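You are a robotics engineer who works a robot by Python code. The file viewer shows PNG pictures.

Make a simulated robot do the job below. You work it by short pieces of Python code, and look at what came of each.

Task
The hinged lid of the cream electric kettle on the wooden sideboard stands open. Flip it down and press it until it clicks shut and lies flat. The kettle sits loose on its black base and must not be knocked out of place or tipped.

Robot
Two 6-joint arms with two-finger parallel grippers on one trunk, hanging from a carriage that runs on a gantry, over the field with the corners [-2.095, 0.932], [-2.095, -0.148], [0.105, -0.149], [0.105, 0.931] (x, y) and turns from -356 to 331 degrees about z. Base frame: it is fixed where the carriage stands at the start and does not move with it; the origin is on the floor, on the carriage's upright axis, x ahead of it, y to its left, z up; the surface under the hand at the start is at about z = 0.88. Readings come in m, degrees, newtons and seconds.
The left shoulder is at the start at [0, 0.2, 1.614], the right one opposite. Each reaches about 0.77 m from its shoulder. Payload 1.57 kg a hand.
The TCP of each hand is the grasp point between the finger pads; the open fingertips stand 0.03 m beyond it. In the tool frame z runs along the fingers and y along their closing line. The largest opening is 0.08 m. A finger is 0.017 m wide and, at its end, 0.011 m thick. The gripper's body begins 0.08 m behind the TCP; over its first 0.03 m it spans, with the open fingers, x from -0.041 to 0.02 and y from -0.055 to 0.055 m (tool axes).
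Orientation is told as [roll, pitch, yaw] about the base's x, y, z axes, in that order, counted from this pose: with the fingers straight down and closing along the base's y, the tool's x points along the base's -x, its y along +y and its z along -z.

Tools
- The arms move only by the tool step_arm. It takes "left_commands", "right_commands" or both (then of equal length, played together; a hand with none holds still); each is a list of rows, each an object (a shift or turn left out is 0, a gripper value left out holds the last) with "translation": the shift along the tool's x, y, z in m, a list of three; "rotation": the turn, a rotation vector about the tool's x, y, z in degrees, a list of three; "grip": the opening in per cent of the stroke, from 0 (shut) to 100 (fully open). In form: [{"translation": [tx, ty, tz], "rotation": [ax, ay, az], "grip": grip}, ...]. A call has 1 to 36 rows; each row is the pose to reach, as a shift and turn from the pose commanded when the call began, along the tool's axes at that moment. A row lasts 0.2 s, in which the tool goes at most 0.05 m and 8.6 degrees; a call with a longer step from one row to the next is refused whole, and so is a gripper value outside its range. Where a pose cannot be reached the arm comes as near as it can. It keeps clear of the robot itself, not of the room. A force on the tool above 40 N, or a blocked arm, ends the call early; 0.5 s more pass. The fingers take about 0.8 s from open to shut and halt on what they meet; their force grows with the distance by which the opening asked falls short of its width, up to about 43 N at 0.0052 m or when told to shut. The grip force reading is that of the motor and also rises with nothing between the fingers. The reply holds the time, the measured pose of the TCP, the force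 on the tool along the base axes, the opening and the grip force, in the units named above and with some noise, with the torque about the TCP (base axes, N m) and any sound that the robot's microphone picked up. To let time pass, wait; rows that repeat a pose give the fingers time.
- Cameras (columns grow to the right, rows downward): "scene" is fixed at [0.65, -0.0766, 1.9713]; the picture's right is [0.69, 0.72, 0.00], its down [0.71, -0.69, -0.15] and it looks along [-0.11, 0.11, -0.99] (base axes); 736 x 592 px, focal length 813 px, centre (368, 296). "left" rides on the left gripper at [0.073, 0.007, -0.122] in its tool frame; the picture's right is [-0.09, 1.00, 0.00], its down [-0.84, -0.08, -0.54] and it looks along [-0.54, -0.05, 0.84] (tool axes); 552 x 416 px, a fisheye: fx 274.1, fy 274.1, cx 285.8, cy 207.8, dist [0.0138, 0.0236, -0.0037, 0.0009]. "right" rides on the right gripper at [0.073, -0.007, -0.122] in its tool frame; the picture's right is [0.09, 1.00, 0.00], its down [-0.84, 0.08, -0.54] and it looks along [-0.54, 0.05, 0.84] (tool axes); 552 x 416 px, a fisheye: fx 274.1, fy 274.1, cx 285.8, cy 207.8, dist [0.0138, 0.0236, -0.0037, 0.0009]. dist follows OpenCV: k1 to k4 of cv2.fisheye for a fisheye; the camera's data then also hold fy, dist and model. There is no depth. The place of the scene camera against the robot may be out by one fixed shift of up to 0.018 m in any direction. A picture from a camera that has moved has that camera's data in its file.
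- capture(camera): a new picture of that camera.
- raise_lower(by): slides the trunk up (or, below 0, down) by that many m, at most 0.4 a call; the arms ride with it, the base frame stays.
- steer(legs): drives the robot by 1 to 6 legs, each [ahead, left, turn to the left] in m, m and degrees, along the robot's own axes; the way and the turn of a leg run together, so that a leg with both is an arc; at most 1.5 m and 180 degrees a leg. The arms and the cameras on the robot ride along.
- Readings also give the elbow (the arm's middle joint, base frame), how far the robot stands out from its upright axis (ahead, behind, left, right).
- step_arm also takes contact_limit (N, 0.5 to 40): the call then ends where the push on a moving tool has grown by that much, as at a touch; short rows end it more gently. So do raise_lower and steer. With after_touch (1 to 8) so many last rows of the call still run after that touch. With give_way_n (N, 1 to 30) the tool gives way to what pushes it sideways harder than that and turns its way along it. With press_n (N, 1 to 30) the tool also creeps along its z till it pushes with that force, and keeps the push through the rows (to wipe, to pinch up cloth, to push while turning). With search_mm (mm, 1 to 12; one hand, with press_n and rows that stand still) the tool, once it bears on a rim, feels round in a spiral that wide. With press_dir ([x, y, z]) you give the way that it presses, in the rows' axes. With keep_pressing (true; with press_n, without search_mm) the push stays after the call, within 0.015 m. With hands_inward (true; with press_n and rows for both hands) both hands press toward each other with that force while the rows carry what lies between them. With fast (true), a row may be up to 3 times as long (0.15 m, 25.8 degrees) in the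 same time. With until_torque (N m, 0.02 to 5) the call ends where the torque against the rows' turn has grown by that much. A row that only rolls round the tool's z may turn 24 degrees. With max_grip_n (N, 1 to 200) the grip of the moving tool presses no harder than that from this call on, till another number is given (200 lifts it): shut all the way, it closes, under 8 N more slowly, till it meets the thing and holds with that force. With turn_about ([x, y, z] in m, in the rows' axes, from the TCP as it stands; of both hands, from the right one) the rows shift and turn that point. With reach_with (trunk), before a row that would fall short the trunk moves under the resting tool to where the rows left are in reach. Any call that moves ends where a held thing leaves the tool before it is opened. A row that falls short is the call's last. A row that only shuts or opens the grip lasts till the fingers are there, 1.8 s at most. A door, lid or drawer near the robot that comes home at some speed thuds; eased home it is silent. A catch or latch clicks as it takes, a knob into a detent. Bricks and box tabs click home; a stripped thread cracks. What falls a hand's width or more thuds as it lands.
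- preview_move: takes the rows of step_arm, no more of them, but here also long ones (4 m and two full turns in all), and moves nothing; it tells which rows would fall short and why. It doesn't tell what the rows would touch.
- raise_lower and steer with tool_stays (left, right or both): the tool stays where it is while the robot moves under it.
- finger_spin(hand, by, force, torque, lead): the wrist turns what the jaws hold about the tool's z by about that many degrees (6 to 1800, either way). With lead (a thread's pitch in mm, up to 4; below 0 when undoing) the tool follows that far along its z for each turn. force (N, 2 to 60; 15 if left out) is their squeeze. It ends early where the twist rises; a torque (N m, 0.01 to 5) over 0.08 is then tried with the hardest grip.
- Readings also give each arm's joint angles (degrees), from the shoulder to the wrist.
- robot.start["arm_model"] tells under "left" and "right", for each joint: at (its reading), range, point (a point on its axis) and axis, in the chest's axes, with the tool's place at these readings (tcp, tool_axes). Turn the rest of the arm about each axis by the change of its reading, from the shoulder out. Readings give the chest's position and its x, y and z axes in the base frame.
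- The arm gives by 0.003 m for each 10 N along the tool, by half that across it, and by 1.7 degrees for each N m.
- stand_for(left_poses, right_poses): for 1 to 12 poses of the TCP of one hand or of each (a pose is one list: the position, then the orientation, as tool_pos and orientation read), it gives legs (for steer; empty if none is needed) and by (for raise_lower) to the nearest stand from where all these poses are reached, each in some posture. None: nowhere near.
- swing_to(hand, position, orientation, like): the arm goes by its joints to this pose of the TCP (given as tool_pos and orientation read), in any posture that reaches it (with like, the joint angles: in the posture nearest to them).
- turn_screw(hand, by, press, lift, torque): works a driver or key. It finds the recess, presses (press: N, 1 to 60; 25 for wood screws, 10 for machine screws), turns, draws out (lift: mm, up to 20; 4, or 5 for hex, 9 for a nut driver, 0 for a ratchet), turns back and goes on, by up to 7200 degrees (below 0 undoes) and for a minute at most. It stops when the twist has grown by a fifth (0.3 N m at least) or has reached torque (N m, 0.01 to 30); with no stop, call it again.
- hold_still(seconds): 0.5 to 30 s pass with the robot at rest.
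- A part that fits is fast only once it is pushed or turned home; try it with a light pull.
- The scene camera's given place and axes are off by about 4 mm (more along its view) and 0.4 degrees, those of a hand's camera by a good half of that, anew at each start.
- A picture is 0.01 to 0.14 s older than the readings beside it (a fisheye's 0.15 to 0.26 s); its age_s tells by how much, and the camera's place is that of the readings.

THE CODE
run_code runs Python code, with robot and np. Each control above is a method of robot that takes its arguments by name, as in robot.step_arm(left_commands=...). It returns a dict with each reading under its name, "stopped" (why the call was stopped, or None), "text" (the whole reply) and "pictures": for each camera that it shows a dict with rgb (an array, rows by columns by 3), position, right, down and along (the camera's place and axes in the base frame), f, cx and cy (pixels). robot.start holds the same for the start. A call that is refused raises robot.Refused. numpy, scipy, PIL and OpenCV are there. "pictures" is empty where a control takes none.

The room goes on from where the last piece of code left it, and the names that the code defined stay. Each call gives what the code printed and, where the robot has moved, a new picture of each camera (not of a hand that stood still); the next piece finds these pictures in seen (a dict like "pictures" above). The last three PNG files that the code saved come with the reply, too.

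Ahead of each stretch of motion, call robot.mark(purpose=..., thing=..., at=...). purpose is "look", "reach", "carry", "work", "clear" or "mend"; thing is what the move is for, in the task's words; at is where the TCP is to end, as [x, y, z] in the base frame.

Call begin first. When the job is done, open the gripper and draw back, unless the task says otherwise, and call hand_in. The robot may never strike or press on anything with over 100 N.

Request:
begin()

```text
The code runs in /workdir/runs/start0.
t: 0.0
left_tool_pos: [0.3217, 0.1994, 1.0]
left_orientation: [0.1, -28.7, 0.0]
left_ft_force: [-0.7, -0.4, -0.2]
left_wrist_torque: [0.01, 0.03, -0.06]
left_opening: 0.0799
left_grip_force: 0.0
left_joint angles: [0.0, -5.6, 0.0, 75.6, 0.0, -41.3, 0.0]
left_elbow: [0.0025, 0.1997, 1.3085]
right_tool_pos: [0.373, -0.1383, 1.0002]
right_orientation: [0.0, 0.0, 0.0]
right_ft_force: [0.5, 0.2, 0.6]
right_wrist_torque: [0.0, 0.04, -0.01]
right_opening: 0.08
right_grip_force: 0.0
right_joint angles: [-9.3, 35.7, 0.0, 19.3, 0.0, -55.0, 9.3]
right_elbow: [0.2, -0.1682, 1.386]
trunk travel left (down, up): [-0.613, 0.023]
robot x, y, heading: [-0.0003, 0.0006, 0.2]
stands out: [0.416, 0.094, 0.263, 0.272]
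chest position: [0.0005, 0.0008, 1.615]
chest axes: [[1.0, 0.0, 0.0], [0.0, 1.0, 0.0], [0.0, 0.0, 1.0]]
at 0 s; pictures: scene, right, left
```

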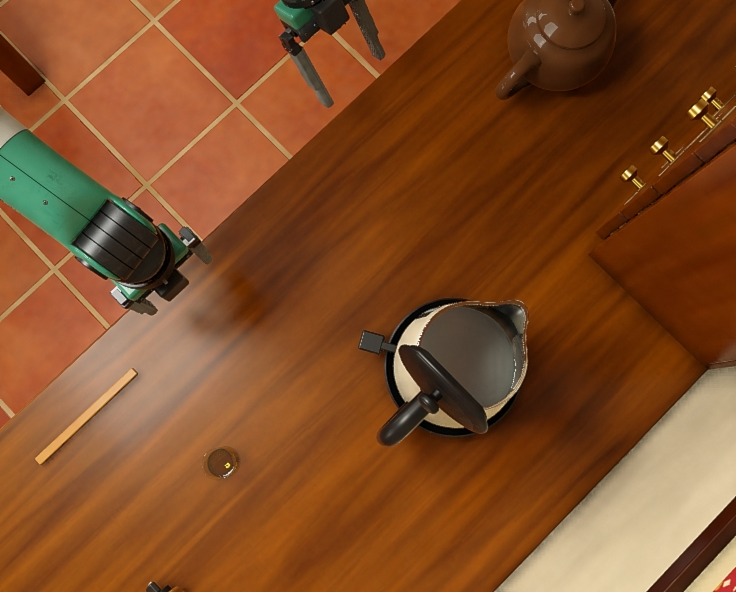

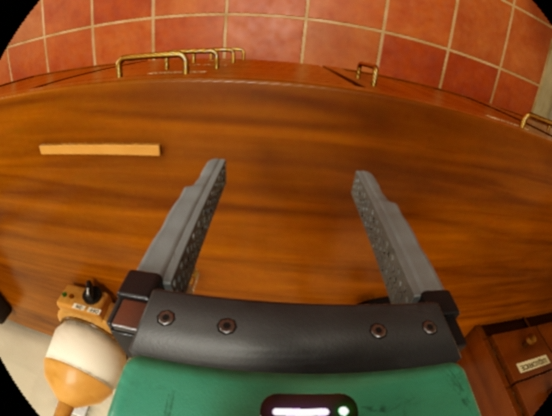

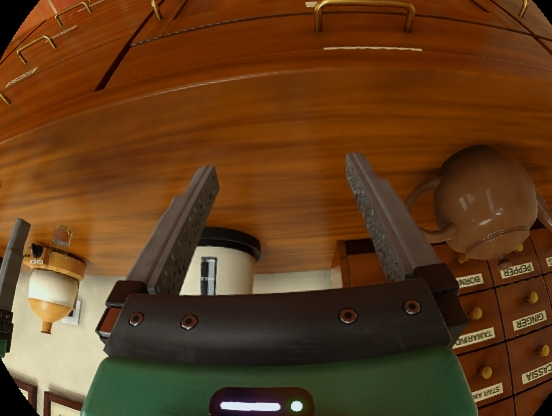

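```python
from PIL import Image
import cv2, json
S=robot.start
print({k:v for k,v in S.items() if k not in('pictures','text')})
P=S['pictures']
for k,p in P.items():
    print(k,{a:b for a,b in p.items() if a!='rgb'})
im=Image.fromarray(P['scene']['rgb'])
im.crop((340,270,560,470)).resize((1100,1000),Image.BICUBIC).save('k.png')
Image.fromarray(P['left']['rgb']).resize((1104,832),Image.BICUBIC).save('l.png')
```

```text
{'stopped': None, 't': 0.0, 'left_tool_pos': [0.3217, 0.1994, 1.0], 'left_orientation': [0.1, -28.7, 0.0], 'left_ft_force': [-0.7, -0.4, -0.2], 'left_wrist_torque': [0.01, 0.03, -0.06], 'left_opening': 0.0799, 'left_grip_force': 0.0, 'left_joint angles': [0.0, -5.6, 0.0, 75.6, 0.0, -41.3, 0.0], 'left_elbow': [0.0025, 0.1997, 1.3085], 'right_tool_pos': [0.373, -0.1383, 1.0002], 'right_orientation': [0.0, 0.0, 0.0], 'right_ft_force': [0.5, 0.2, 0.6], 'right_wrist_torque': [0.0, 0.04, -0.01], 'right_opening': 0.08, 'right_grip_force': 0.0, 'right_joint angles': [-9.3, 35.7, 0.0, 19.3, 0.0, -55.0, 9.3], 'right_elbow': [0.2, -0.1682, 1.386], 'trunk travel left (down, up)': [-0.613, 0.023], 'robot x, y, heading': [-0.0003, 0.0006, 0.2], 'stands out': [0.416, 0.094, 0.263, 0.272], 'chest position': [0.0005, 0.0008, 1.615], 'chest axes': [[1.0, 0.0, 0.0], [0.0, 1.0, 0.0], [0.0, 0.0, 1.0]], 'arm_model': {'left': {'at': [0.01, -5.65, 0.0, 75.63, 0.05, -41.3, -0.03], 'range': [[-107.0, 107.0], [-66.0, 124.0], [0.0, 0.0], [2.0, 147.0], [-164.0, 164.0], [-55.0, 115.0], [-172.0, 172.0]], 'point': [[0.0, 0.1996, 0.0952], [0.0, 0.1996, 0.0], [-0.0089, 0.1996, -0.0904], [0.0034, 0.1996, -0.3047], [0.0627, 0.1996, -0.3619], [0.2129, 0.1996, -0.4166], [0.2465, 0.1996, -0.478]], 'axis': [[0.0, 0.0, 1.0], [0.0001, -1.0, 0.0], [0.0, 0.0, 0.0], [0.0001, -1.0, 0.0], [-0.9396, -0.0001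, 0.3423], [0.0004, -1.0, 0.0008], [-0.48, 0.0005, 0.8773]], 'slides': [False, False, False, False, False, False, False], 'tcp': [0.3209, 0.1995, -0.614], 'tool_axes': [[-0.8773, -0.0001, -0.48], [0.0001, 1.0, -0.0005], [0.48, -0.0005, -0.8773]]}, 'right': {'at': [-9.28, 35.67, 0.0, 19.34, 0.0, -55.0, 9.28], 'range': [[-107.0, 107.0], [-66.0, 124.0], [0.0, 0.0], [2.0, 147.0], [-164.0, 164.0], [-55.0, 115.0], [-172.0, 172.0]], 'point': [[0.0, -0.1996, 0.0952], [0.0, -0.1996, 0.0], [0.0523, -0.191, -0.0738], [0.2011, -0.1667, -0.2266], [0.243, -0.1599, -0.2971], [0.3723, -0.1387, -0.3888], [0.3723, -0.1387, -0.4588]], 'axis': [[0.0, 0.0, -1.0], [0.1613, -0.9869, 0.0], [0.0, 0.0, 0.0], [0.1613, -0.9869, 0.0], [0.8085, 0.1321, -0.5735], [0.1613, -0.9869, 0.0], [0.0001, 0.0, -1.0]], 'slides': [False, False, False, False, False, False, False], 'tcp': [0.3723, -0.1387, -0.6138], 'tool_axes': [[-1.0, 0.0, -0.0001], [0.0, 1.0, 0.0], [0.0001, 0.0, -1.0]]}}}
scene {'position': array([ 0.65  , -0.0766,  1.9713]), 'right': array([0.695, 0.719, 0.   ]), 'down': array([ 0.7107, -0.687 , -0.1517]), 'along': array([-0.1091,  0.1054, -0.9884]), 'f': 813.3, 'cx': 368.0, 'cy': 296.0, 'age_s': 0.105}
right {'position': array([ 0.2995, -0.1458,  1.122 ]), 'right': array([-0.0927,  0.9957,  0.0012]), 'down': array([0.8372, 0.0773, 0.5414]), 'along': array([ 0.539 ,  0.0512, -0.8408]), 'f': 274.1, 'cx': 285.8, 'cy': 207.8, 'fy': 274.1, 'dist': array([ 0.0138,  0.0236, -0.0037,  0.0009]), 'model': 'fisheye', 'age_s': 0.249}
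left {'position': array([0.1975, 0.2067, 1.071 ]), 'right': array([0.0806, 0.9959, 0.0427]), 'down': array([ 0.4741, -0.0759,  0.8772]), 'along': array([ 0.8768, -0.0504, -0.4782]), 'f': 274.1, 'cx': 285.8, 'cy': 207.8, 'fy': 274.1, 'dist': array([ 0.0138,  0.0236, -0.0037,  0.0009]), 'model': 'fisheye', 'age_s': 0.2}
at 0 s; pictures: k.png, l.png
```

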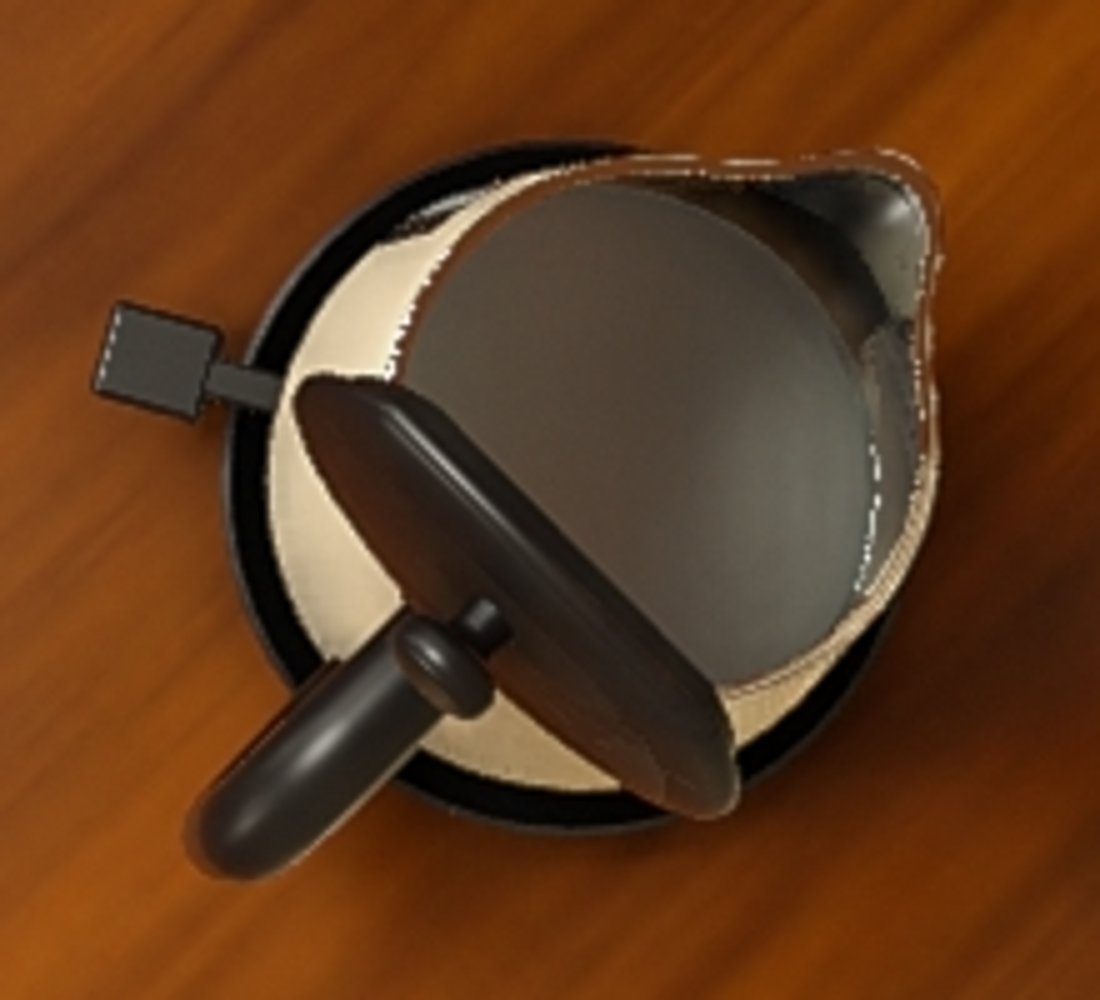

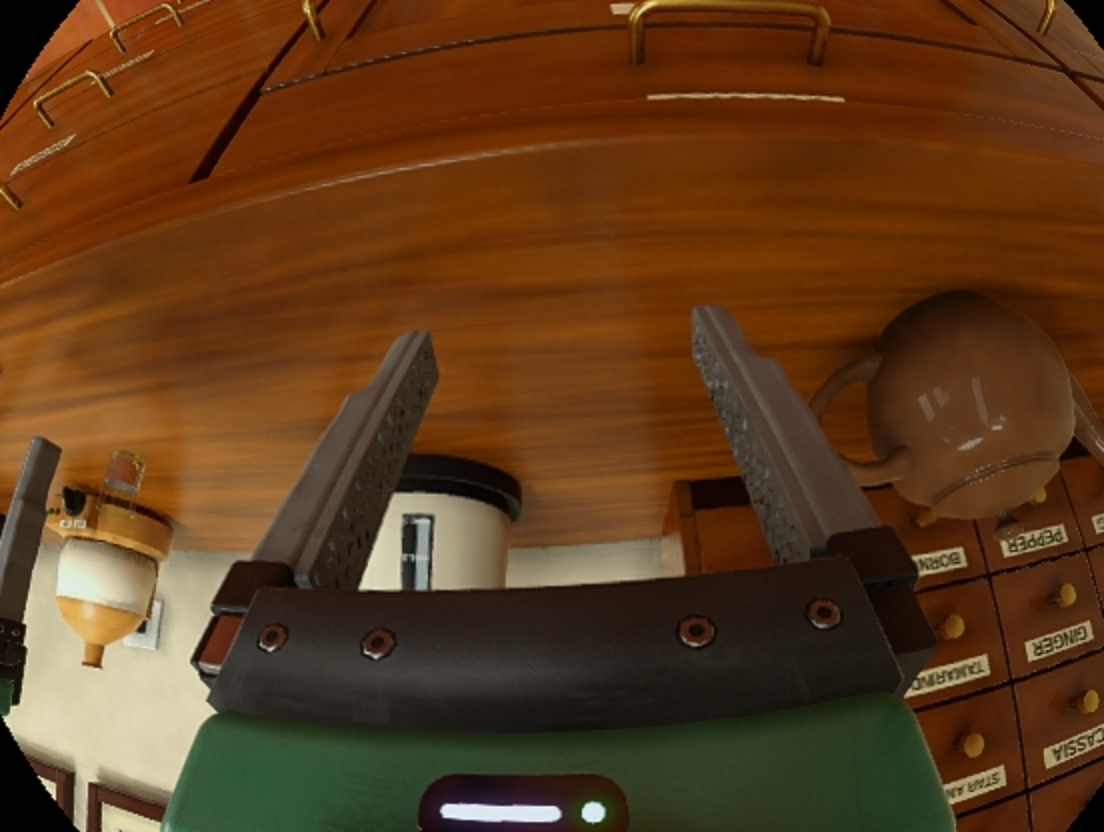

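```python
def ray(p,u,v):
    if p.get('model')=='fisheye':
        K=np.array([[p['f'],0,p['cx']],[0,p['fy'],p['cy']],[0,0,1.]])
        xd,yd=(u-p['cx'])/p['f'],(v-p['cy'])/p['fy']
        td=np.hypot(xd,yd); th=td; k=p['dist']
        for _ in range(20):
            th-= (th*(1+k[0]*th**2+k[1]*th**4+k[2]*th**6+k[3]*th**8)-td)/(1+3*k[0]*th**2+5*k[1]*th**4+7*k[2]*th**6+9*k[3]*th**8)
        d=np.sin(th)*(xd*p['right']+yd*p['down'])/max(td,1e-9)+np.cos(th)*p['along']
    else:
        d=(u-p['cx'])/p['f']*p['right']+(v-p['cy'])/p['f']*p['down']+p['along']
    return d/np.linalg.norm(d)
def atz(p,u,v,z):
    d=ray(p,u,v); return p['position']+d*(z-p['position'][2])/d[2]
def proj(p,X):
    X=np.atleast_2d(X)-p['position']; x,y,z=X@p['right'],X@p['down'],X@p['along']
    if p.get('model')=='fisheye':
        r=np.hypot(x,y); th=np.arctan2(r,z); k=p['dist']
        td=th*(1+k[0]*th**2+k[1]*th**4+k[2]*th**6+k[3]*th**8)
        return np.c_[p['cx']+p['f']*td*x/r,p['cy']+p['fy']*td*y/r]
    return np.c_[p['cx']+p['f']*x/z,p['cy']+p['f']*y/z]
sc=P['scene']
acc=[sc['rgb'].astype(float)]
for i in range(5):
    acc.append(robot.capture(camera='scene')['pictures']['scene']['rgb'].astype(float))
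sc0=np.mean(acc,0)
g=(255*(sc0/255)**0.6).astype(np.uint8)
Image.fromarray(g).crop((340,270,560,470)).resize((1100,1000),Image.BICUBIC).save('k.png')
def c5(pts): return [((x+.5)/5-.5+340,(y+.5)/5-.5+270) for x,y in pts]
def fitc(X):
    A=np.c_[2*X[:,0],2*X[:,1],np.ones(len(X))]; s=np.linalg.lstsq(A,(X[:,:2]**2).sum(1),rcond=None)[0]
    r=np.sqrt(s[2]+s[0]**2+s[1]**2); return s[:2],r,np.hypot(*(X[:,:2]-s[:2]).T)-r
base=c5([(560,139),(430,165),(310,250),(222,470),(240,600),(280,680),(450,815),(570,833),(660,822),(800,745),(880,640)])
rim=c5([(600,157),(520,190),(450,250),(400,340),(740,695),(820,660),(890,590),(930,510)])
for z in (0.88,0.9,0.91): print(z,fitc(np.array([atz(sc,*q,z) for q in base])))
for z in (1.05,1.08,1.1,1.12): print(z,fitc(np.array([atz(sc,*q,z) for q in rim])))
for n,q,z in [('spout',(915,165),1.10),('handle end',(205,865),1.07),('lidL',(303,385),1.16),('lidR',(730,810),1.16),('knob',(445,665),1.16),('switch',(155,360),0.92)]:
    print(n,atz(sc,*c5([q])[0],z))
```

```text
0.88 (array([0.67682967, 0.05543492]), np.float64(0.09285765396346934), array([ 2.35613948e-04,  1.56894505e-04, -1.74296863e-04, -6.16913854e-04,
        5.96364579e-05,  2.53794894e-04,  7.13748845e-04, -2.69197791e-04,
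       -1.26694581e-04, -3.41815793e-04,  1.02314685e-04]))
0.9 (array([0.67633797, 0.05301514]), np.float64(0.09115587344549053), array([ 2.31295906e-04,  1.54019136e-04, -1.71102565e-04, -6.05607818e-04,
        5.85435145e-05,  2.49143655e-04,  7.00668137e-04, -2.64264266e-04,
       -1.24372679e-04, -3.35551415e-04,  1.00439588e-04]))
0.91 (array([0.67609212, 0.05180526]), np.float64(0.09030498318650701), array([ 2.29136885e-04,  1.52581451e-04, -1.69505416e-04, -5.99954800e-04,
        5.79970428e-05,  2.46818035e-04,  6.94127783e-04, -2.61797504e-04,
       -1.23211728e-04, -3.32419226e-04,  9.95020395e-05]))
1.05 (array([0.67890253, 0.06005737]), np.float64(0.06267494324896077), array([ 2.01728894e-04, -1.30005187e-04, -1.43935031e-04,  8.66046224e-05,
        4.58437400e-06,  1.63275652e-04, -2.25235904e-04,  4.16665762e-05]))
1.08 (array([0.67796138, 0.05560744]), np.float64(0.06063407892955586), array([ 1.95160060e-04, -1.25771869e-04, -1.39248120e-04,  8.37845435e-05,
        4.43509448e-06,  1.57958959e-04, -2.17901619e-04,  4.03098007e-05]))
1.1 (array([0.67733395, 0.05264082]), np.float64(0.05927350271661755), array([ 1.90780837e-04, -1.22949658e-04, -1.36123513e-04,  8.19044909e-05,
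        4.33557481e-06,  1.54414497e-04, -2.13012095e-04,  3.94052837e-05]))
1.12 (array([0.67670652, 0.0496742 ]), np.float64(0.05791292650368152), array([ 1.86401614e-04, -1.20127446e-04, -1.32998905e-04,  8.00244383e-05,
        4.23605513e-06,  1.50870035e-04, -2.08122571e-04,  3.85007667e-05]))
spout [0.67533855 0.13162102 1.1       ]
handle end [ 0.67641869 -0.08307302  1.07      ]
lidL [ 0.61961844 -0.00251066  1.16      ]
lidR [ 7.37947874e-01 -7.09763872e-04  1.16000000e+00]
knob [ 0.67883605 -0.02113825  1.16      ]
switch [ 0.57931183 -0.0036454   0.92      ]
at 0 s; pictures: k.png
```

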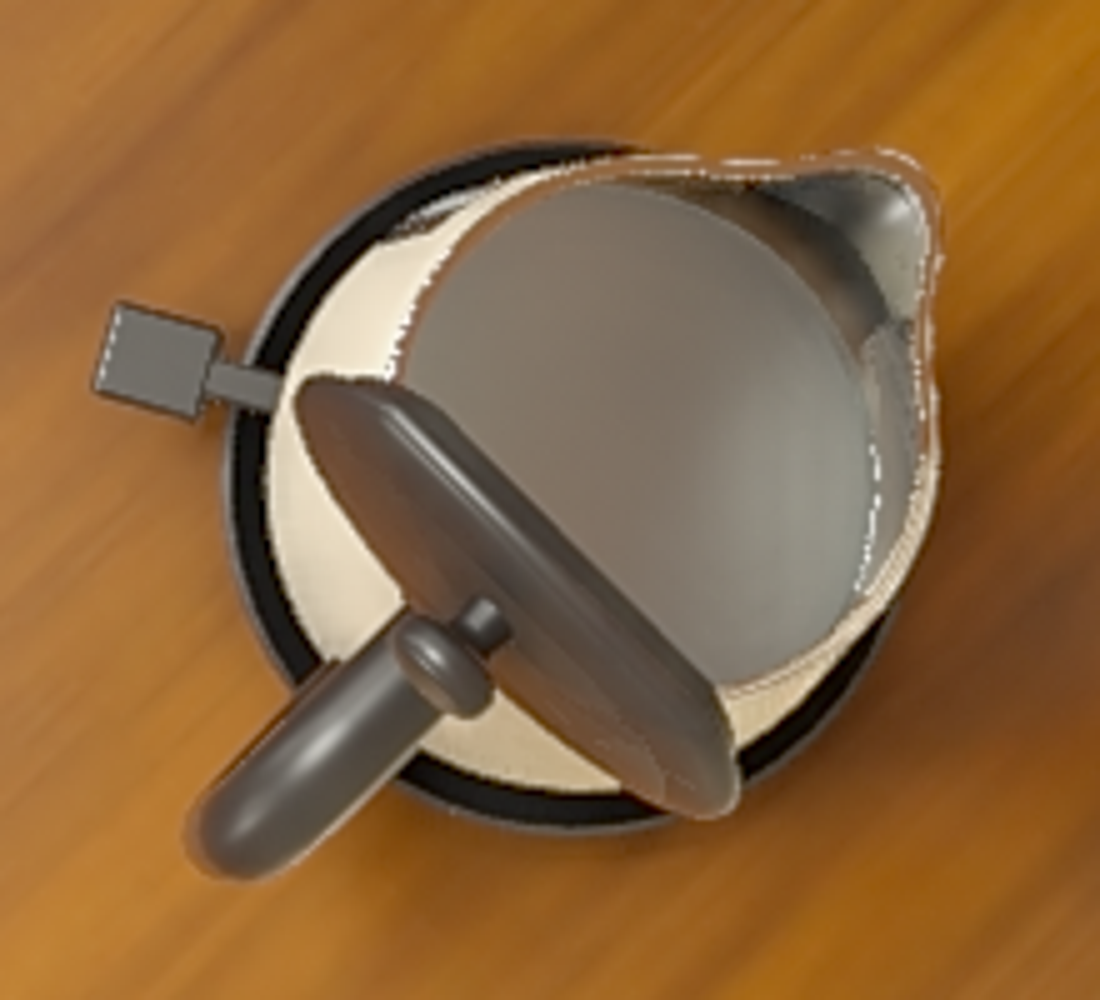

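```python
from scipy.spatial.transform import Rotation as Rot
R0=np.diag([-1.,1,-1])
def Rof(o): return Rot.from_euler('xyz',o,degrees=True).as_matrix()@R0
from PIL import ImageDraw
def overlay(p,polys,box,s,name,rgb=None,gam=0.7):
    a=p['rgb'] if rgb is None else rgb
    a=(255*(a/255.)**gam).astype(np.uint8)
    im=Image.fromarray(a).crop(box).resize(((box[2]-box[0])*s,(box[3]-box[1])*s),Image.BICUBIC)
    d=ImageDraw.Draw(im)
    for X,c in polys:
        uv=(proj(p,np.array(X))+.5-np.array(box[:2]))*s-.5
        for u,v in uv: d.ellipse((u-1.5,v-1.5,u+1.5,v+1.5),fill=c)
    im.save(name); return im
pl=[]
for h in('left','right'):
    R=Rof(S[h+'_orientation']); t=np.array(S[h+'_tool_pos'])
    pl.append(([t+R@np.array([x,s*y,0.03]) for x in(-.0085,.0085) for y in(.04,.051) for s in(-1,1)],'cyan'))
overlay(sc,pl,(100,0,420,330),3,'a.png',sc0)
def circ(c,r,z,n=72): a=np.linspace(0,2*np.pi,n,endpoint=False); return np.c_[c[0]+r*np.cos(a),c[1]+r*np.sin(a),np.full(n,z)]
C=(0.6765,0.053)
overlay(P['left'],pl+[(circ(C,.091,.88),'red'),(circ(C,.091,.90),'yellow')],(0,130,400,330),3,'b.png')
for n,q,z in [('teapot spout',(502,95),.98),('teapot',(562,40),.95),('glass',(221,462),.93),('chest corner',(592,255),1.15),('chest corner',(592,255),1.25),('wall',(600,480),.88)]:
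    print(n,atz(sc,*q,z))
o=[0,-50,20]; z=Rof(o)[:,2]
poses=[list(np.array(t)-0.03*z)+o for t in [(0.677,-0.05,1.21),(0.677,0.05,1.19),(0.677,0.09,1.10)]]
print(robot.stand_for(right_poses=poses))
```

```text
teapot spout [0.47253451 0.33376997 0.98      ]
teapot [0.46865609 0.45883331 0.95      ]
glass [ 0.5584113  -0.24492311  0.93      ]
chest corner [0.68893152 0.20649824 1.15      ]
chest corner [0.68419129 0.17202871 1.25      ]
wall [0.91670204 0.08887283 0.88      ]
{'stopped': None, 'text': 'legs: None\nby: None', 'legs': None, 'by': None, 'pictures': {}}
at 0 s; pictures: scene, a.png, b.png
```

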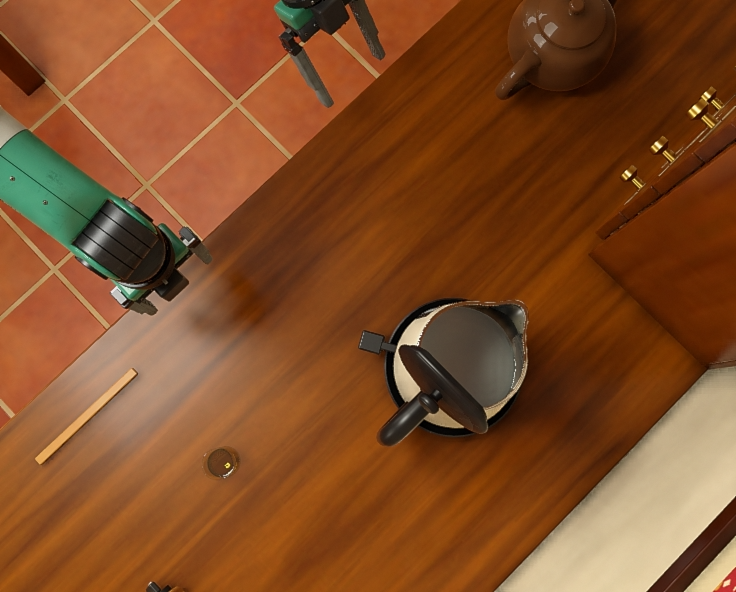

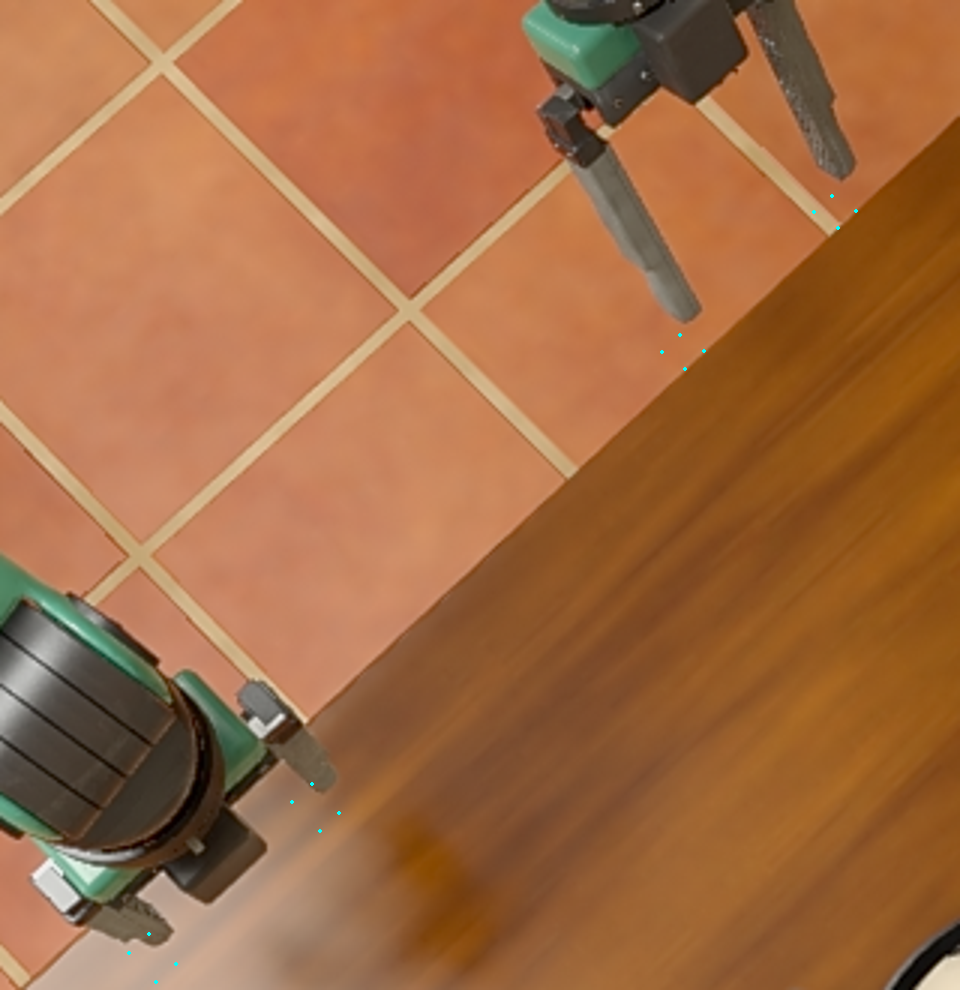

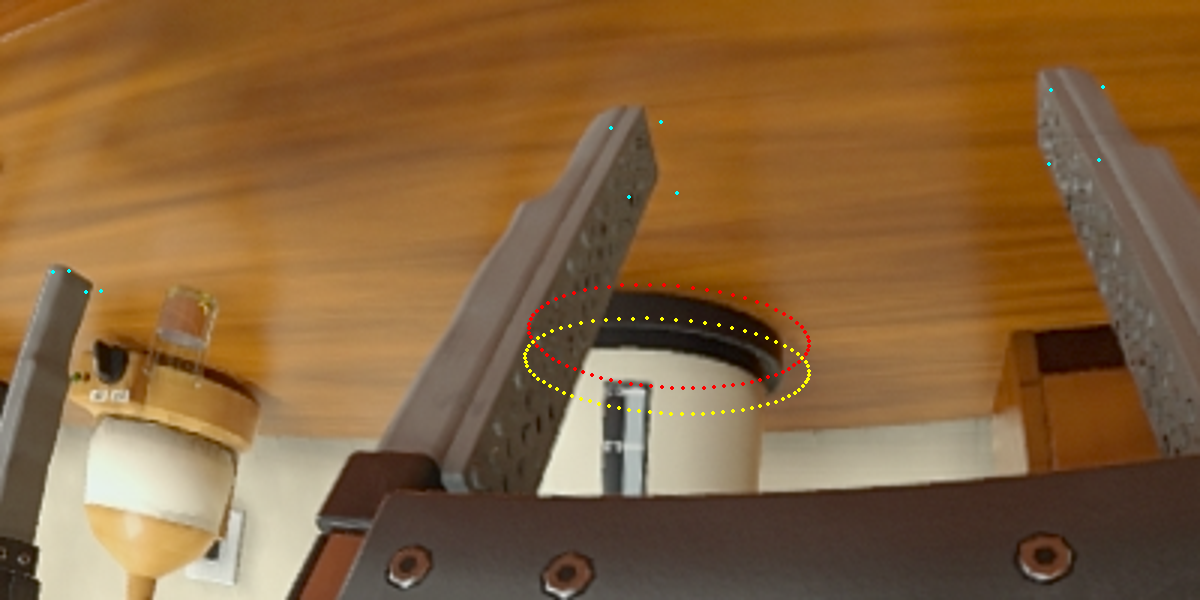

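```python
from scipy.optimize import least_squares
AM=S['arm_model']
def fk(h,q,full=False):
    m=AM[h]; R=np.eye(3); t=np.zeros(3); pts=[]
    for i in range(7):
        a=np.array(m['axis'][i]); p=np.array(m['point'][i]); pts.append(R@p+t)
        if np.linalg.norm(a)<.5: continue
        Ri=Rot.from_rotvec(a/np.linalg.norm(a)*np.radians(q[i]-m['at'][i])).as_matrix()
        t=t+R@(p-Ri@p); R=R@Ri
    T=R@np.array(m['tcp'])+t; A=R@np.array(m['tool_axes']).T
    return (T,A,pts) if full else (T,A)
def ik(h,pos,R,stand,q0=None):
    x,y,hd,zc=stand; Rc=Rot.from_euler('z',hd,degrees=True).as_matrix()
    p=Rc.T@(np.array(pos)-[x,y,zc]); Rl=Rc.T@R
    idx=[0,1,3,4,5,6]; rg=np.array(AM[h]['range'])[idx]
    def f(v):
        q=np.zeros(7); q[idx]=v; T,A=fk(h,q); return np.r_[T-p,0.2*Rot.from_matrix(A@Rl.T).as_rotvec()]
    v0=np.array(q0)[idx] if q0 is not None else np.array([0,30,40,0,-20,0.])
    s=least_squares(f,np.clip(v0,rg[:,0]+.1,rg[:,1]-.1),bounds=(rg[:,0],rg[:,1]),xtol=1e-12,ftol=1e-12,gtol=1e-14)
    q=np.zeros(7); q[idx]=s.x; return q,np.linalg.norm(s.fun)
tips=[(0.686,-0.07,1.21),(0.686,0.04,1.19),(0.686,0.08,1.10)]
np.set_printoptions(precision=3,suppress=True,linewidth=150)
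for h,st,o in [('right',(0.1,0.05,20,1.615),[0,-50,20]),('right',(0.1,0.05,30,1.615),[0,-45,20]),('right',(0.1,0.03,40,1.615),[0,-40,20]),('right',(0.1,0.03,45,1.615),[0,-35,25]),('right',(0.1,0.03,45,1.615),[0,-40,25]),('right',(0.1,0.03,35,1.615),[0,-40,25]),('right',(0.1,0.0,60,1.615),[0,-30,25]),('left',(0.1,-0.14,-30,1.615),[0,-45,10])]:
    print(h,st,o); R=Rof(o); q=None
    for t in tips:
        q,e=ik(h,np.array(t)-.03*R[:,2],R,st,q); print('  ',q.round(0),round(e,4))
for o in ([0,-35,25],[0,-45,25],[0,-60,20]):
    z=Rof(o)[:,2]
    poses=[[float(v) for v in np.array(t)-0.03*z]+o for t in tips]
    print(o,robot.stand_for(right_poses=poses)['text'],robot.stand_for(left_poses=poses)['text'])
```

```text
right (0.1, 0.05, 20, 1.615) [0, -50, 20]
   [ 19.  11.   0.  95.  18. -55. -22.] 0.0148
   [  2.  16.   0.  87.   2. -53.  -2.] 0.0
   [ -4.  22.   0.  56.  -7. -28.   9.] 0.0
right (0.1, 0.05, 30, 1.615) [0, -45, 20]
   [ 30.   5.   0. 101.  16. -55. -22.] 0.035
   [ 12.  10.   0.  94.   2. -55.  -3.] 0.0178
   [  6.  16.   0.  69.  -4. -40.   6.] 0.0
right (0.1, 0.03, 40, 1.615) [0, -40, 20]
   [ 39.   0.   0. 106.  13. -55. -20.] 0.0522
   [ 21.   6.   0.  99.   0. -55.  -1.] 0.0369
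   [ 14.  13.   0.  77.  -5. -50.   8.] 0.0
right (0.1, 0.03, 45, 1.615) [0, -35, 25]
   [ 46.  -2.   0. 107.  16. -55. -26.] 0.0726
   [ 28.   4.   0. 100.   5. -55.  -9.] 0.055
   [ 22.  12.   0.  79.   2. -55.  -3.] 0.0079
right (0.1, 0.03, 45, 1.615) [0, -40, 25]
   [ 47.  -2.   0. 108.  19. -55. -28.] 0.0581
   [ 29.   2.   0. 102.   6. -55. -10.] 0.0392
   [ 23.  10.   0.  82.   2. -52.  -3.] 0.0
right (0.1, 0.03, 35, 1.615) [0, -40, 25]
   [ 34.   4.   0. 102.  17. -55. -25.] 0.054
   [ 17.   9.   0.  94.   5. -55.  -7.] 0.0355
   [ 11.  17.   0.  72.   1. -49.  -1.] 0.0
right (0.1, 0.0, 60, 1.615) [0, -30, 25]
   [ 61.  -8.   0. 113.  13. -55. -26.] 0.0887
   [ 43.  -3.   0. 106.   4. -55.  -8.] 0.0727
   [ 37.   7.   0.  85.   1. -55.  -2.] 0.0279
left (0.1, -0.14, -30, 1.615) [0, -45, 10]
   [  9.   8.   0.  96. -25. -55.  34.] 0.0419
   [ 26.   5.   0. 100. -11. -55.  15.] 0.0233
   [ 33.   8.   0.  81.  -7. -44.  10.] 0.0
[0, -35, 25] legs: None
by: None legs: [[0.1048, -0.0749, 0.0], [0.0, 0.0, -30.0]]
by: -0.1
[0, -45, 25] legs: None
by: None legs: [[0.1048, -0.1454, 0.0], [0.0, 0.0, -15.0]]
by: -0.1
[0, -60, 20] legs: [[0.1049, 0.0751, 0.0], [0.0, 0.0, 60.0]]
by: 0.0 legs: [[0.1048, -0.1454, 0.0]]
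by: -0.2
at 0 s; pictures: scene
```

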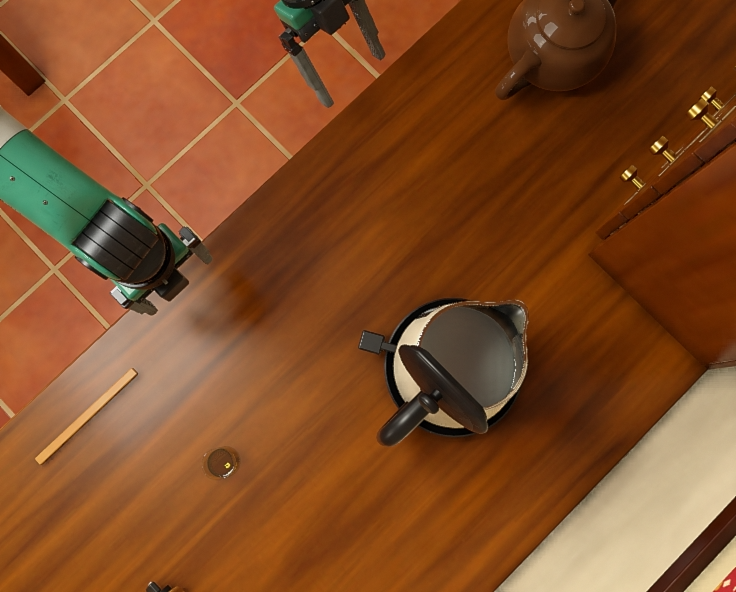

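```python
path=[((0.686,-0.07,1.205),[0,-60,22]),((0.686,0.0,1.205),[0,-58,22]),((0.686,0.05,1.18),[0,-52,22]),((0.686,0.08,1.10),[0,-42,22]),((0.686,0.08,1.09),[0,-42,22])]
for st in [(0.1,0,0,1.615),(0.1,0.0,10,1.615),(0.1,0.012,15,1.615),(0.1,0.017,20,1.615),(0.1,0.02,25,1.615)]:
    print(st); q=None
    for t,o in path:
        R=Rof(o); q,e=ik('right',np.array(t)-.03*R[:,2],R,st,q); print('  ',q.round(0),round(e,4))
```

```text
(0.1, 0, 0, 1.615)
   [ -7.  23.   0.  72.  22. -37. -25.] 0.0
   [-17.  27.   0.  66.   7. -36.  -8.] 0.0
   [-24.  36.   0.  50.  -2. -33.   3.] 0.0
   [-27.  49.   0.  14.  -8. -19.  11.] 0.0359
   [-26.  48.   0.  14.  -8. -18.  11.] 0.0416
(0.1, 0.0, 10, 1.615)
   [  3.  15.   0.  83.  20. -41. -23.] 0.0
   [ -8.  19.   0.  79.   5. -40.  -6.] 0.0
   [-15.  27.   0.  66.  -4. -41.   5.] 0.0
   [-18.  47.   0.  14. -12. -20.  16.] 0.0104
   [-18.  46.   0.  14. -12. -19.  16.] 0.0162
(0.1, 0.012, 15, 1.615)
   [ 10.  12.   0.  88.  22. -43. -25.] 0.0
   [ -2.  15.   0.  85.   7. -43.  -8.] 0.0
   [ -9.  22.   0.  74.  -2. -44.   3.] 0.0
   [-13.  38.   0.  33.  -8. -30.  11.] 0.0
   [-13.  42.   0.  22. -10. -22.  13.] 0.0
(0.1, 0.017, 20, 1.615)
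   [ 17.   8.   0.  93.  23. -45. -27.] 0.0
   [  4.  11.   0.  90.   8. -44.  -9.] 0.0
   [ -4.  18.   0.  80.  -2. -46.   2.] 0.0
   [ -7.  30.   0.  48.  -6. -36.   9.] 0.0
   [ -7.  32.   0.  43.  -7. -33.  10.] 0.0
(0.1, 0.02, 25, 1.615)
   [ 23.   5.   0.  97.  25. -46. -28.] 0.0
   [ 10.   8.   0.  95.   9. -46. -10.] 0.0
   [  2.  14.   0.  86.  -1. -48.   2.] 0.0
   [ -2.  25.   0.  57.  -5. -40.   8.] 0.0
   [ -2.  26.   0.  53.  -6. -37.   9.] 0.0
at 0 s; pictures: none, as the robot has not moved
```

```python
from scipy.spatial.transform import Slerp
cmdp=np.array(S['right_tool_pos']); cmdR=Rof(S['right_orientation'])
def rows_for(poses,grip=None):
    out=[]
    for p,R in poses:
        r={'translation':[float(v) for v in cmdR.T@(np.array(p)-cmdp)],'rotation':[float(v) for v in Rot.from_matrix(cmdR.T@R).as_rotvec(degrees=True)]}
        if grip is not None: r['grip']=grip
        out.append(r)
    return out
def ease(n,k=2):
    w=np.minimum(1,np.minimum(np.arange(1,n+1),np.arange(n,0,-1))/(k+1)); return np.cumsum(w)/w.sum()
R1=Rof([0,-60,22]); p1=np.array([0.625,-0.10,1.205])-.03*R1[:,2]
sl=Slerp([0,1],Rot.from_matrix([cmdR,R1]))
mid=(cmdp+p1)/2+np.array([-.02,0,.04])
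poses=[((1-s)**2*cmdp+2*s*(1-s)*mid+s*s*p1, sl(min(s,1)).as_matrix()) for s in ease(12)]
q=S['right_joint angles']
for p,R in poses:
    q,e=ik('right',p,R,(0,0,0,1.615),q); print(p,q.round(0),round(e,4))
rows=rows_for(poses,0)
print(robot.preview_move(right_commands=rows)['text'])
```

```text
[ 0.379 -0.137  1.01 ] [ -9.  36.   0.  20.   0. -55.   9.] 0.0053
[ 0.392 -0.135  1.029] [ -9.  37.   0.  21.   0. -55.   7.] 0.017
[ 0.412 -0.133  1.057] [ -9.  36.   0.  28.   1. -55.   4.] 0.0316
[ 0.433 -0.13   1.083] [ -8.  20.   0.  60.   2. -55.   2.] 0.0344
[ 0.455 -0.127  1.107] [ -8.  18.   0.  67.   4. -55.  -1.] 0.0295
[ 0.477 -0.124  1.13 ] [ -7.  18.   0.  71.   5. -55.  -5.] 0.0217
[ 0.5   -0.121  1.151] [ -6.  20.   0.  73.   8. -55.  -8.] 0.0118
[ 0.524 -0.118  1.171] [ -5.  22.   0.  74.  11. -55. -12.] 0.0
[ 0.549 -0.115  1.189] [ -4.  24.   0.  71.  15. -49. -18.] 0.0
[ 0.575 -0.113  1.205] [ -3.  27.   0.  65.  22. -42. -26.] 0.0
[ 0.592 -0.111  1.215] [ -3.  30.   0.  60.  28. -36. -33.] 0.0
[ 0.601 -0.11   1.22 ] [ -2.  32.   0.  56.  32. -34. -37.] 0.0
right hand would fall short: row 1, 2, 3, 4, 5, 6, 7, 8, 9, 10, 11, 12 (row 1: joint 5 at its end (1 is at the shoulder); short by 0.011 m and 2.0 degrees; another posture of the arm reaches the last pose; with reach_with the robot looks for a place from which the rows are in reach)
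at 0 s; pictures: scene
```

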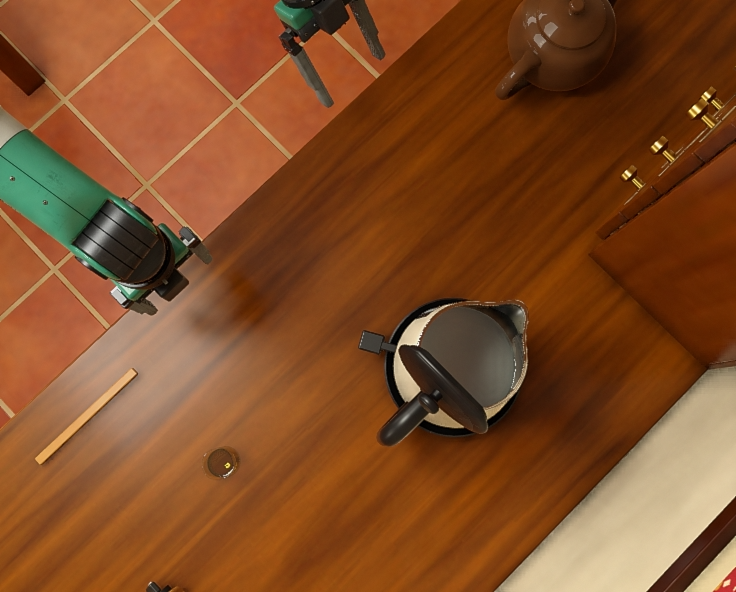

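```python
q0=np.array(AM['right']['at']); q1,e=ik('right',p1,R1,(0,0,0,1.615),q)
off0=cmdp-fk('right',q0)[0]; off1=p1-fk('right',q1)[0]
poses=[]
for s in ease(12):
    qq=q0+(q1-q0)*s; qq[5]+=5*np.sin(np.pi*s)
    T,A=fk('right',qq); poses.append((T+off0*(1-s)+off1*s,Rot.from_matrix(A).as_matrix()))
pp,pR=cmdp,cmdR
for p,R in poses:
    print(p,Rot.from_matrix(R@R0).as_euler('xyz',degrees=True).round(1),round(np.linalg.norm(p-pp),3),round(np.degrees(Rot.from_matrix(pR.T@R).magnitude()),1)); pp,pR=p,R
rows=rows_for(poses,0)
print(robot.preview_move(right_commands=rows)['text'])
```

```text
[ 0.384 -0.135  1.003] [ 1.2 -2.2  0.7] 0.012 2.6
[ 0.407 -0.128  1.011] [ 3.3 -6.7  1.9] 0.025 5.2
[ 0.439 -0.12   1.026] [  5.7 -13.6   3.6] 0.037 7.6
[ 0.47  -0.114  1.044] [  7.5 -20.5   5. ] 0.036 7.3
[ 0.498 -0.11   1.066] [  8.5 -27.2   6.3] 0.035 7.0
[ 0.523 -0.107  1.089] [  8.9 -33.5   7.7] 0.034 6.6
[ 0.544 -0.106  1.114] [  8.7 -39.5   9.4] 0.033 6.2
[ 0.563 -0.106  1.139] [  7.9 -45.1  11.5] 0.031 5.8
[ 0.578 -0.107  1.166] [  6.3 -50.3  14.1] 0.03 5.5
[ 0.591 -0.108  1.192] [  3.8 -55.3  17.5] 0.03 5.4
[ 0.598 -0.109  1.211] [  1.5 -58.4  20.3] 0.02 3.5
[ 0.601 -0.11   1.22 ] [  0. -60.  22.] 0.01 1.8
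every row is in reach
at 0 s; pictures: scene
```

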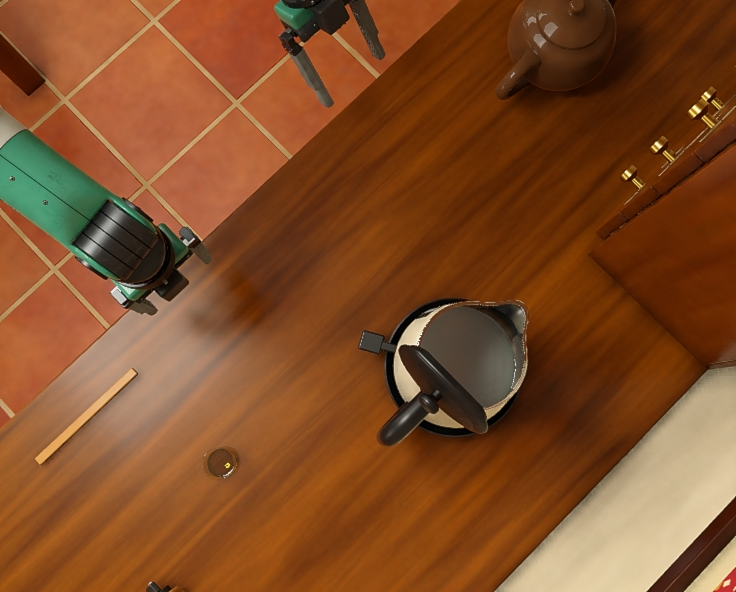

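```python
robot.mark(purpose='reach',thing='hinged lid of the kettle',at=[float(v) for v in p1])
r=robot.step_arm(right_commands=rows); print(r['text'])
cmdp,cmdR=poses[-1]
V1=r['pictures']; r1=r
```

```text
t: 3.0
left_tool_pos: [0.3216, 0.1994, 0.9999]
left_orientation: [0.1, -28.7, 0.0]
left_ft_force: [-1.1, 0.7, -0.3]
left_wrist_torque: [-0.02, 0.02, -0.03]
left_opening: 0.0799
left_grip_force: 0.1
left_joint angles: [0.0, -5.6, 0.0, 75.6, 0.1, -41.3, 0.0]
left_elbow: [0.0025, 0.1997, 1.3085]
right_tool_pos: [0.6002, -0.1103, 1.2212]
right_orientation: [0.0, -60.1, 22.0]
right_ft_force: [-0.8, 0.2, 0.0]
right_wrist_torque: [0.02, -0.01, 0.0]
right_opening: 0.0004
right_grip_force: 33.6
right_joint angles: [-2.1, 31.1, 0.0, 57.6, 31.6, -34.4, -37.2]
right_elbow: [0.1851, -0.194, 1.3715]
right joints allow a turn about the tool's z of: [210.0, -130.0]
trunk travel left (down, up): [-0.613, 0.023]
robot x, y, heading: [-0.0003, 0.0006, 0.2]
stands out: [0.631, 0.094, 0.263, 0.265]
chest position: [0.0005, 0.0008, 1.615]
chest axes: [[1.0, 0.0, 0.0], [0.0, 1.0, 0.0], [0.0, 0.0, 1.0]]
at 3 s; pictures: scene, right
```

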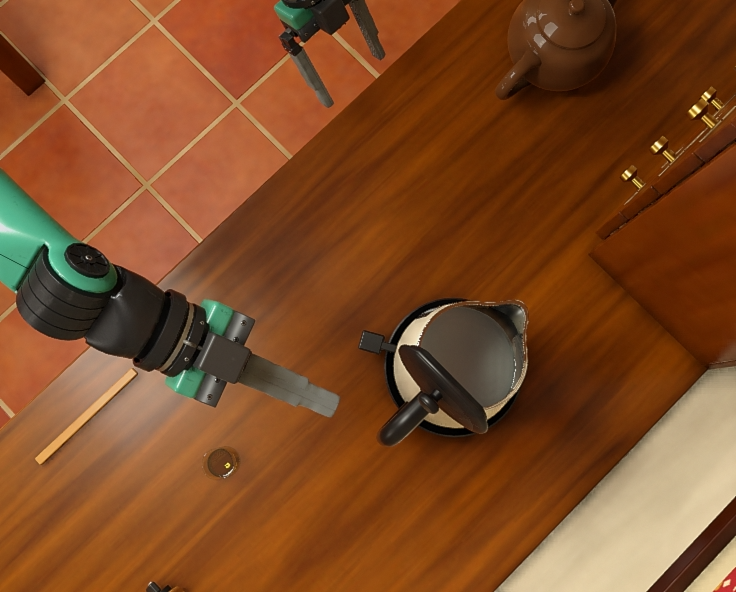

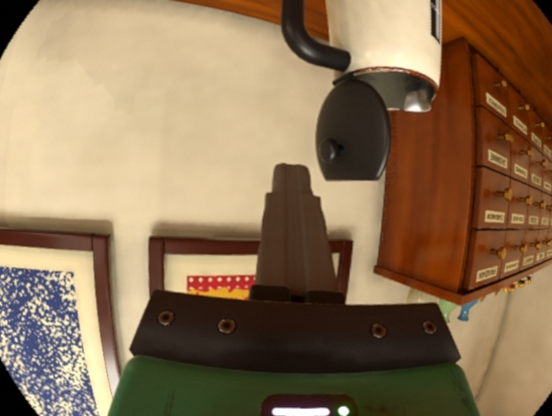

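```python
acc=[]
for i in range(5):
    rc=robot.capture(camera='right')['pictures']['right']; acc.append(rc['rgb'].astype(float))
rc0=np.mean(acc,0)
print({a:b for a,b in rc.items() if a!='rgb'})
R=Rof(r1['right_orientation']); t=np.array(r1['right_tool_pos'])
tp=[([t+R@np.array([x,y,0.03]) for x in(-.0085,.0085) for y in(-.011,0,.011)],'cyan')]
overlay(rc,tp,(260,20,460,200),6,'a.png',rc0,0.55)
overlay(sc,tp,(280,360,380,440),8,'b.png',V1['scene']['rgb'])
```

```text
{'position': array([ 0.471, -0.17 ,  1.219]), 'right': array([-0.418,  0.905, -0.081]), 'down': array([-0.079,  0.053,  0.996]), 'along': array([0.905, 0.422, 0.049]), 'f': 274.1, 'cx': 285.8, 'cy': 207.8, 'fy': 274.1, 'dist': array([ 0.014,  0.024, -0.004,  0.001]), 'model': 'fisheye', 'age_s': 0.257}
Traceback (most recent call last):
  File "code9", line 10, in <module>
    overlay(sc,tp,(280,360,380,440),8,'b.png',V1['scene']['rgb'])
                                              ~~^^^^^^^^^
KeyError: 'scene'
at 3 s; pictures: a.png
```

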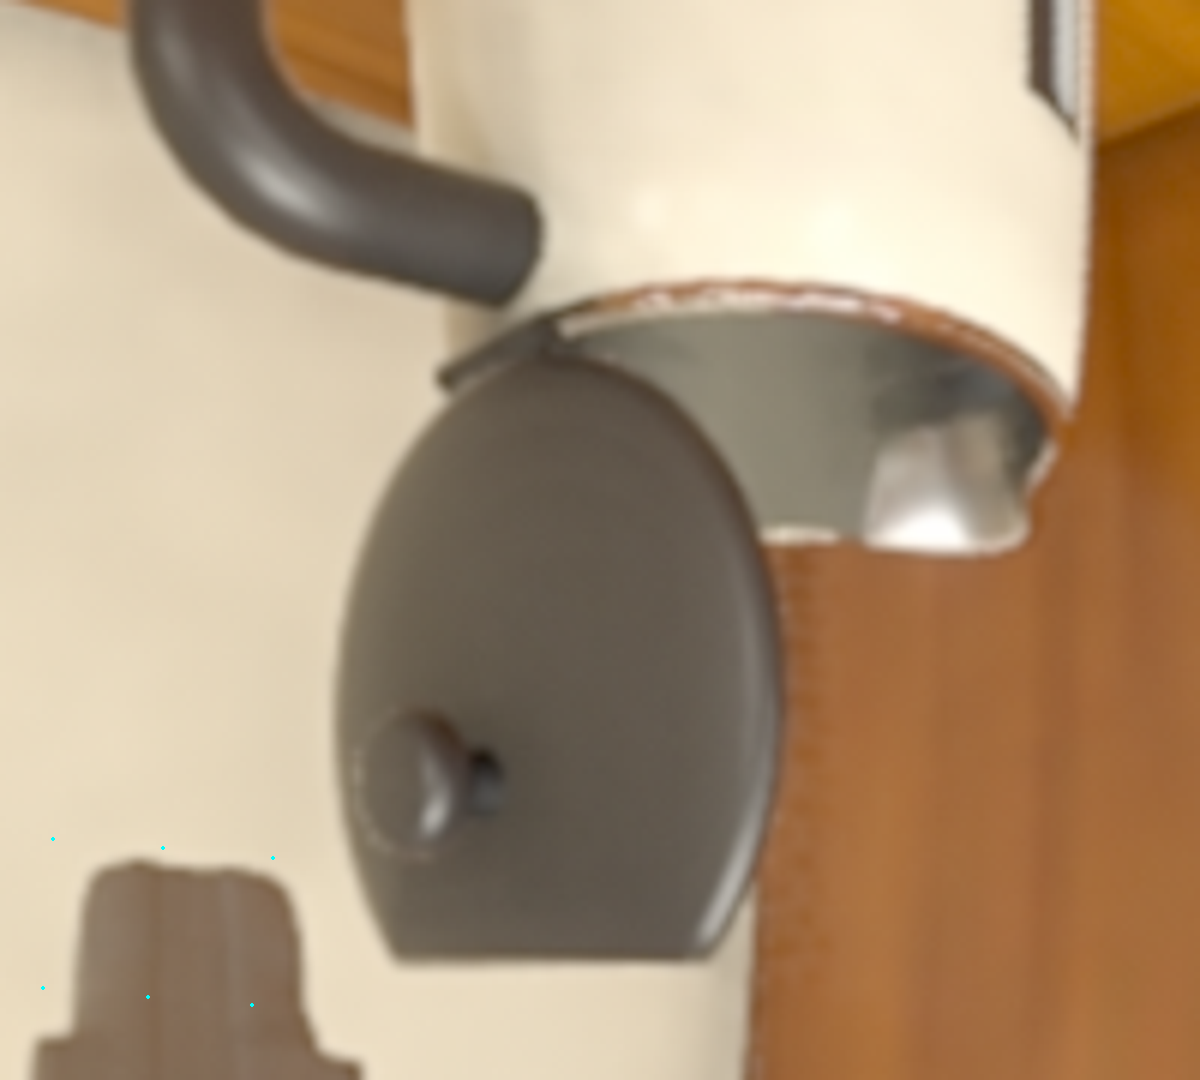

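```python
s1=robot.capture(camera='scene')['pictures']['scene']
sc2=dict(sc); 
# scene shift from fingertips
obs=[]
Rl=Rof(S['left_orientation']); tl=np.array(S['left_tool_pos']); Rr=Rof(S['right_orientation']); tr=np.array(S['right_tool_pos'])
obs=[(tl+Rl@[0,-.0445,.028],(100+684/3,308/3)),(tl+Rl@[0,.0445,.028],(100+838/3,165/3)),(tr+Rr@[0,.0445,.028],(100+319/3,775/3)),(tr+Rr@[0,-.0445,.028],(100+156/3,928/3)),(t+R@[0,0,.03],(334.5,406.5))]
def f(d):
    p=dict(sc); p['position']=sc['position']+d
    return np.concatenate([proj(p,X)[0]-uv for X,uv in obs])
s=least_squares(f,np.zeros(3)); print(s.x,s.fun); sc2['position']=sc['position']+s.x
def c6(x,y): return ((x+.5)/6-.5+260,(y+.5)/6-.5+20)
def tri(a,b):
    A=np.zeros((3,3));B=np.zeros(3);L=[]
    for p,uv in(a,b):
        d=ray(p,*uv); M=np.eye(3)-np.outer(d,d); A+=M; B+=M@p['position']; L.append((M,p['position']))
    X=np.linalg.solve(A,B); return X,[round(float(np.linalg.norm(M@(X-o))),4) for M,o in L]
np.set_printoptions(precision=4)
for n,a,b in [('knob',(445,665),(413,785)),('knob foot',(492,617),(490,781)),('cut near',(400,385),(708,957)),('cut far',(712,695),(400,960)),('spout',(915,165),(975,550))]:
    print(n,tri((sc2,c5([a])[0]),(rc,c6(*b))))
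rimh=[c6(*q) for q in [(620,290),(740,279),(850,287),(950,315),(1030,360),(1074,412)]]
def f(v):
    o=[]
    for p,pts in((sc2,rim),(rc,rimh)):
        X=np.array([atz(p,*q,v[2]) for q in pts]); o+=list(np.hypot(X[:,0]-v[0],X[:,1]-v[1])-v[3])
    return o
s=least_squares(f,[.686,.041,1.1,.06]); print('rim',s.x,s.fun); K=s.x
for z in (K[2],K[2]+.004): print('hinge ends',atz(rc,*c6(445,380),z),atz(rc,*c6(550,325),z))
overlay(sc2,tp+[(circ(K[:2],K[3],K[2]),'lime')],(280,270,560,470),4,'b.png',s1['rgb'])
```

```text
[ 0.005 -0.011 -0.015] [ 1.867  0.004  0.904  1.492 -1.223 -0.143 -0.809 -1.449 -0.482  0.12 ]
knob (array([ 0.6827, -0.0334,  1.1753]), [0.0005, 0.0005])
knob foot (array([ 0.6822, -0.0198,  1.1724]), [0.001, 0.001])
cut near (array([ 0.6405, -0.0063,  1.1996]), [0.0017, 0.0017])
cut far (array([ 0.7212, -0.0055,  1.1994]), [0.002, 0.002])
spout (array([0.6839, 0.1146, 1.098 ]), [0.005, 0.005])
rim [0.6824 0.0397 1.0938 0.0586] [ 0.001   0.0004  0.     -0.0002 -0.0006 -0.0001 -0.0001  0.0005  0.0005  0.0005  0.0005 -0.0006 -0.0015 -0.0004]
hinge ends [ 0.7081 -0.0144  1.0938] [ 0.6769 -0.0146  1.0938]
hinge ends [ 0.7006 -0.0194  1.0978] [ 0.6703 -0.0196  1.0978]
at 3 s; pictures: b.png
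```

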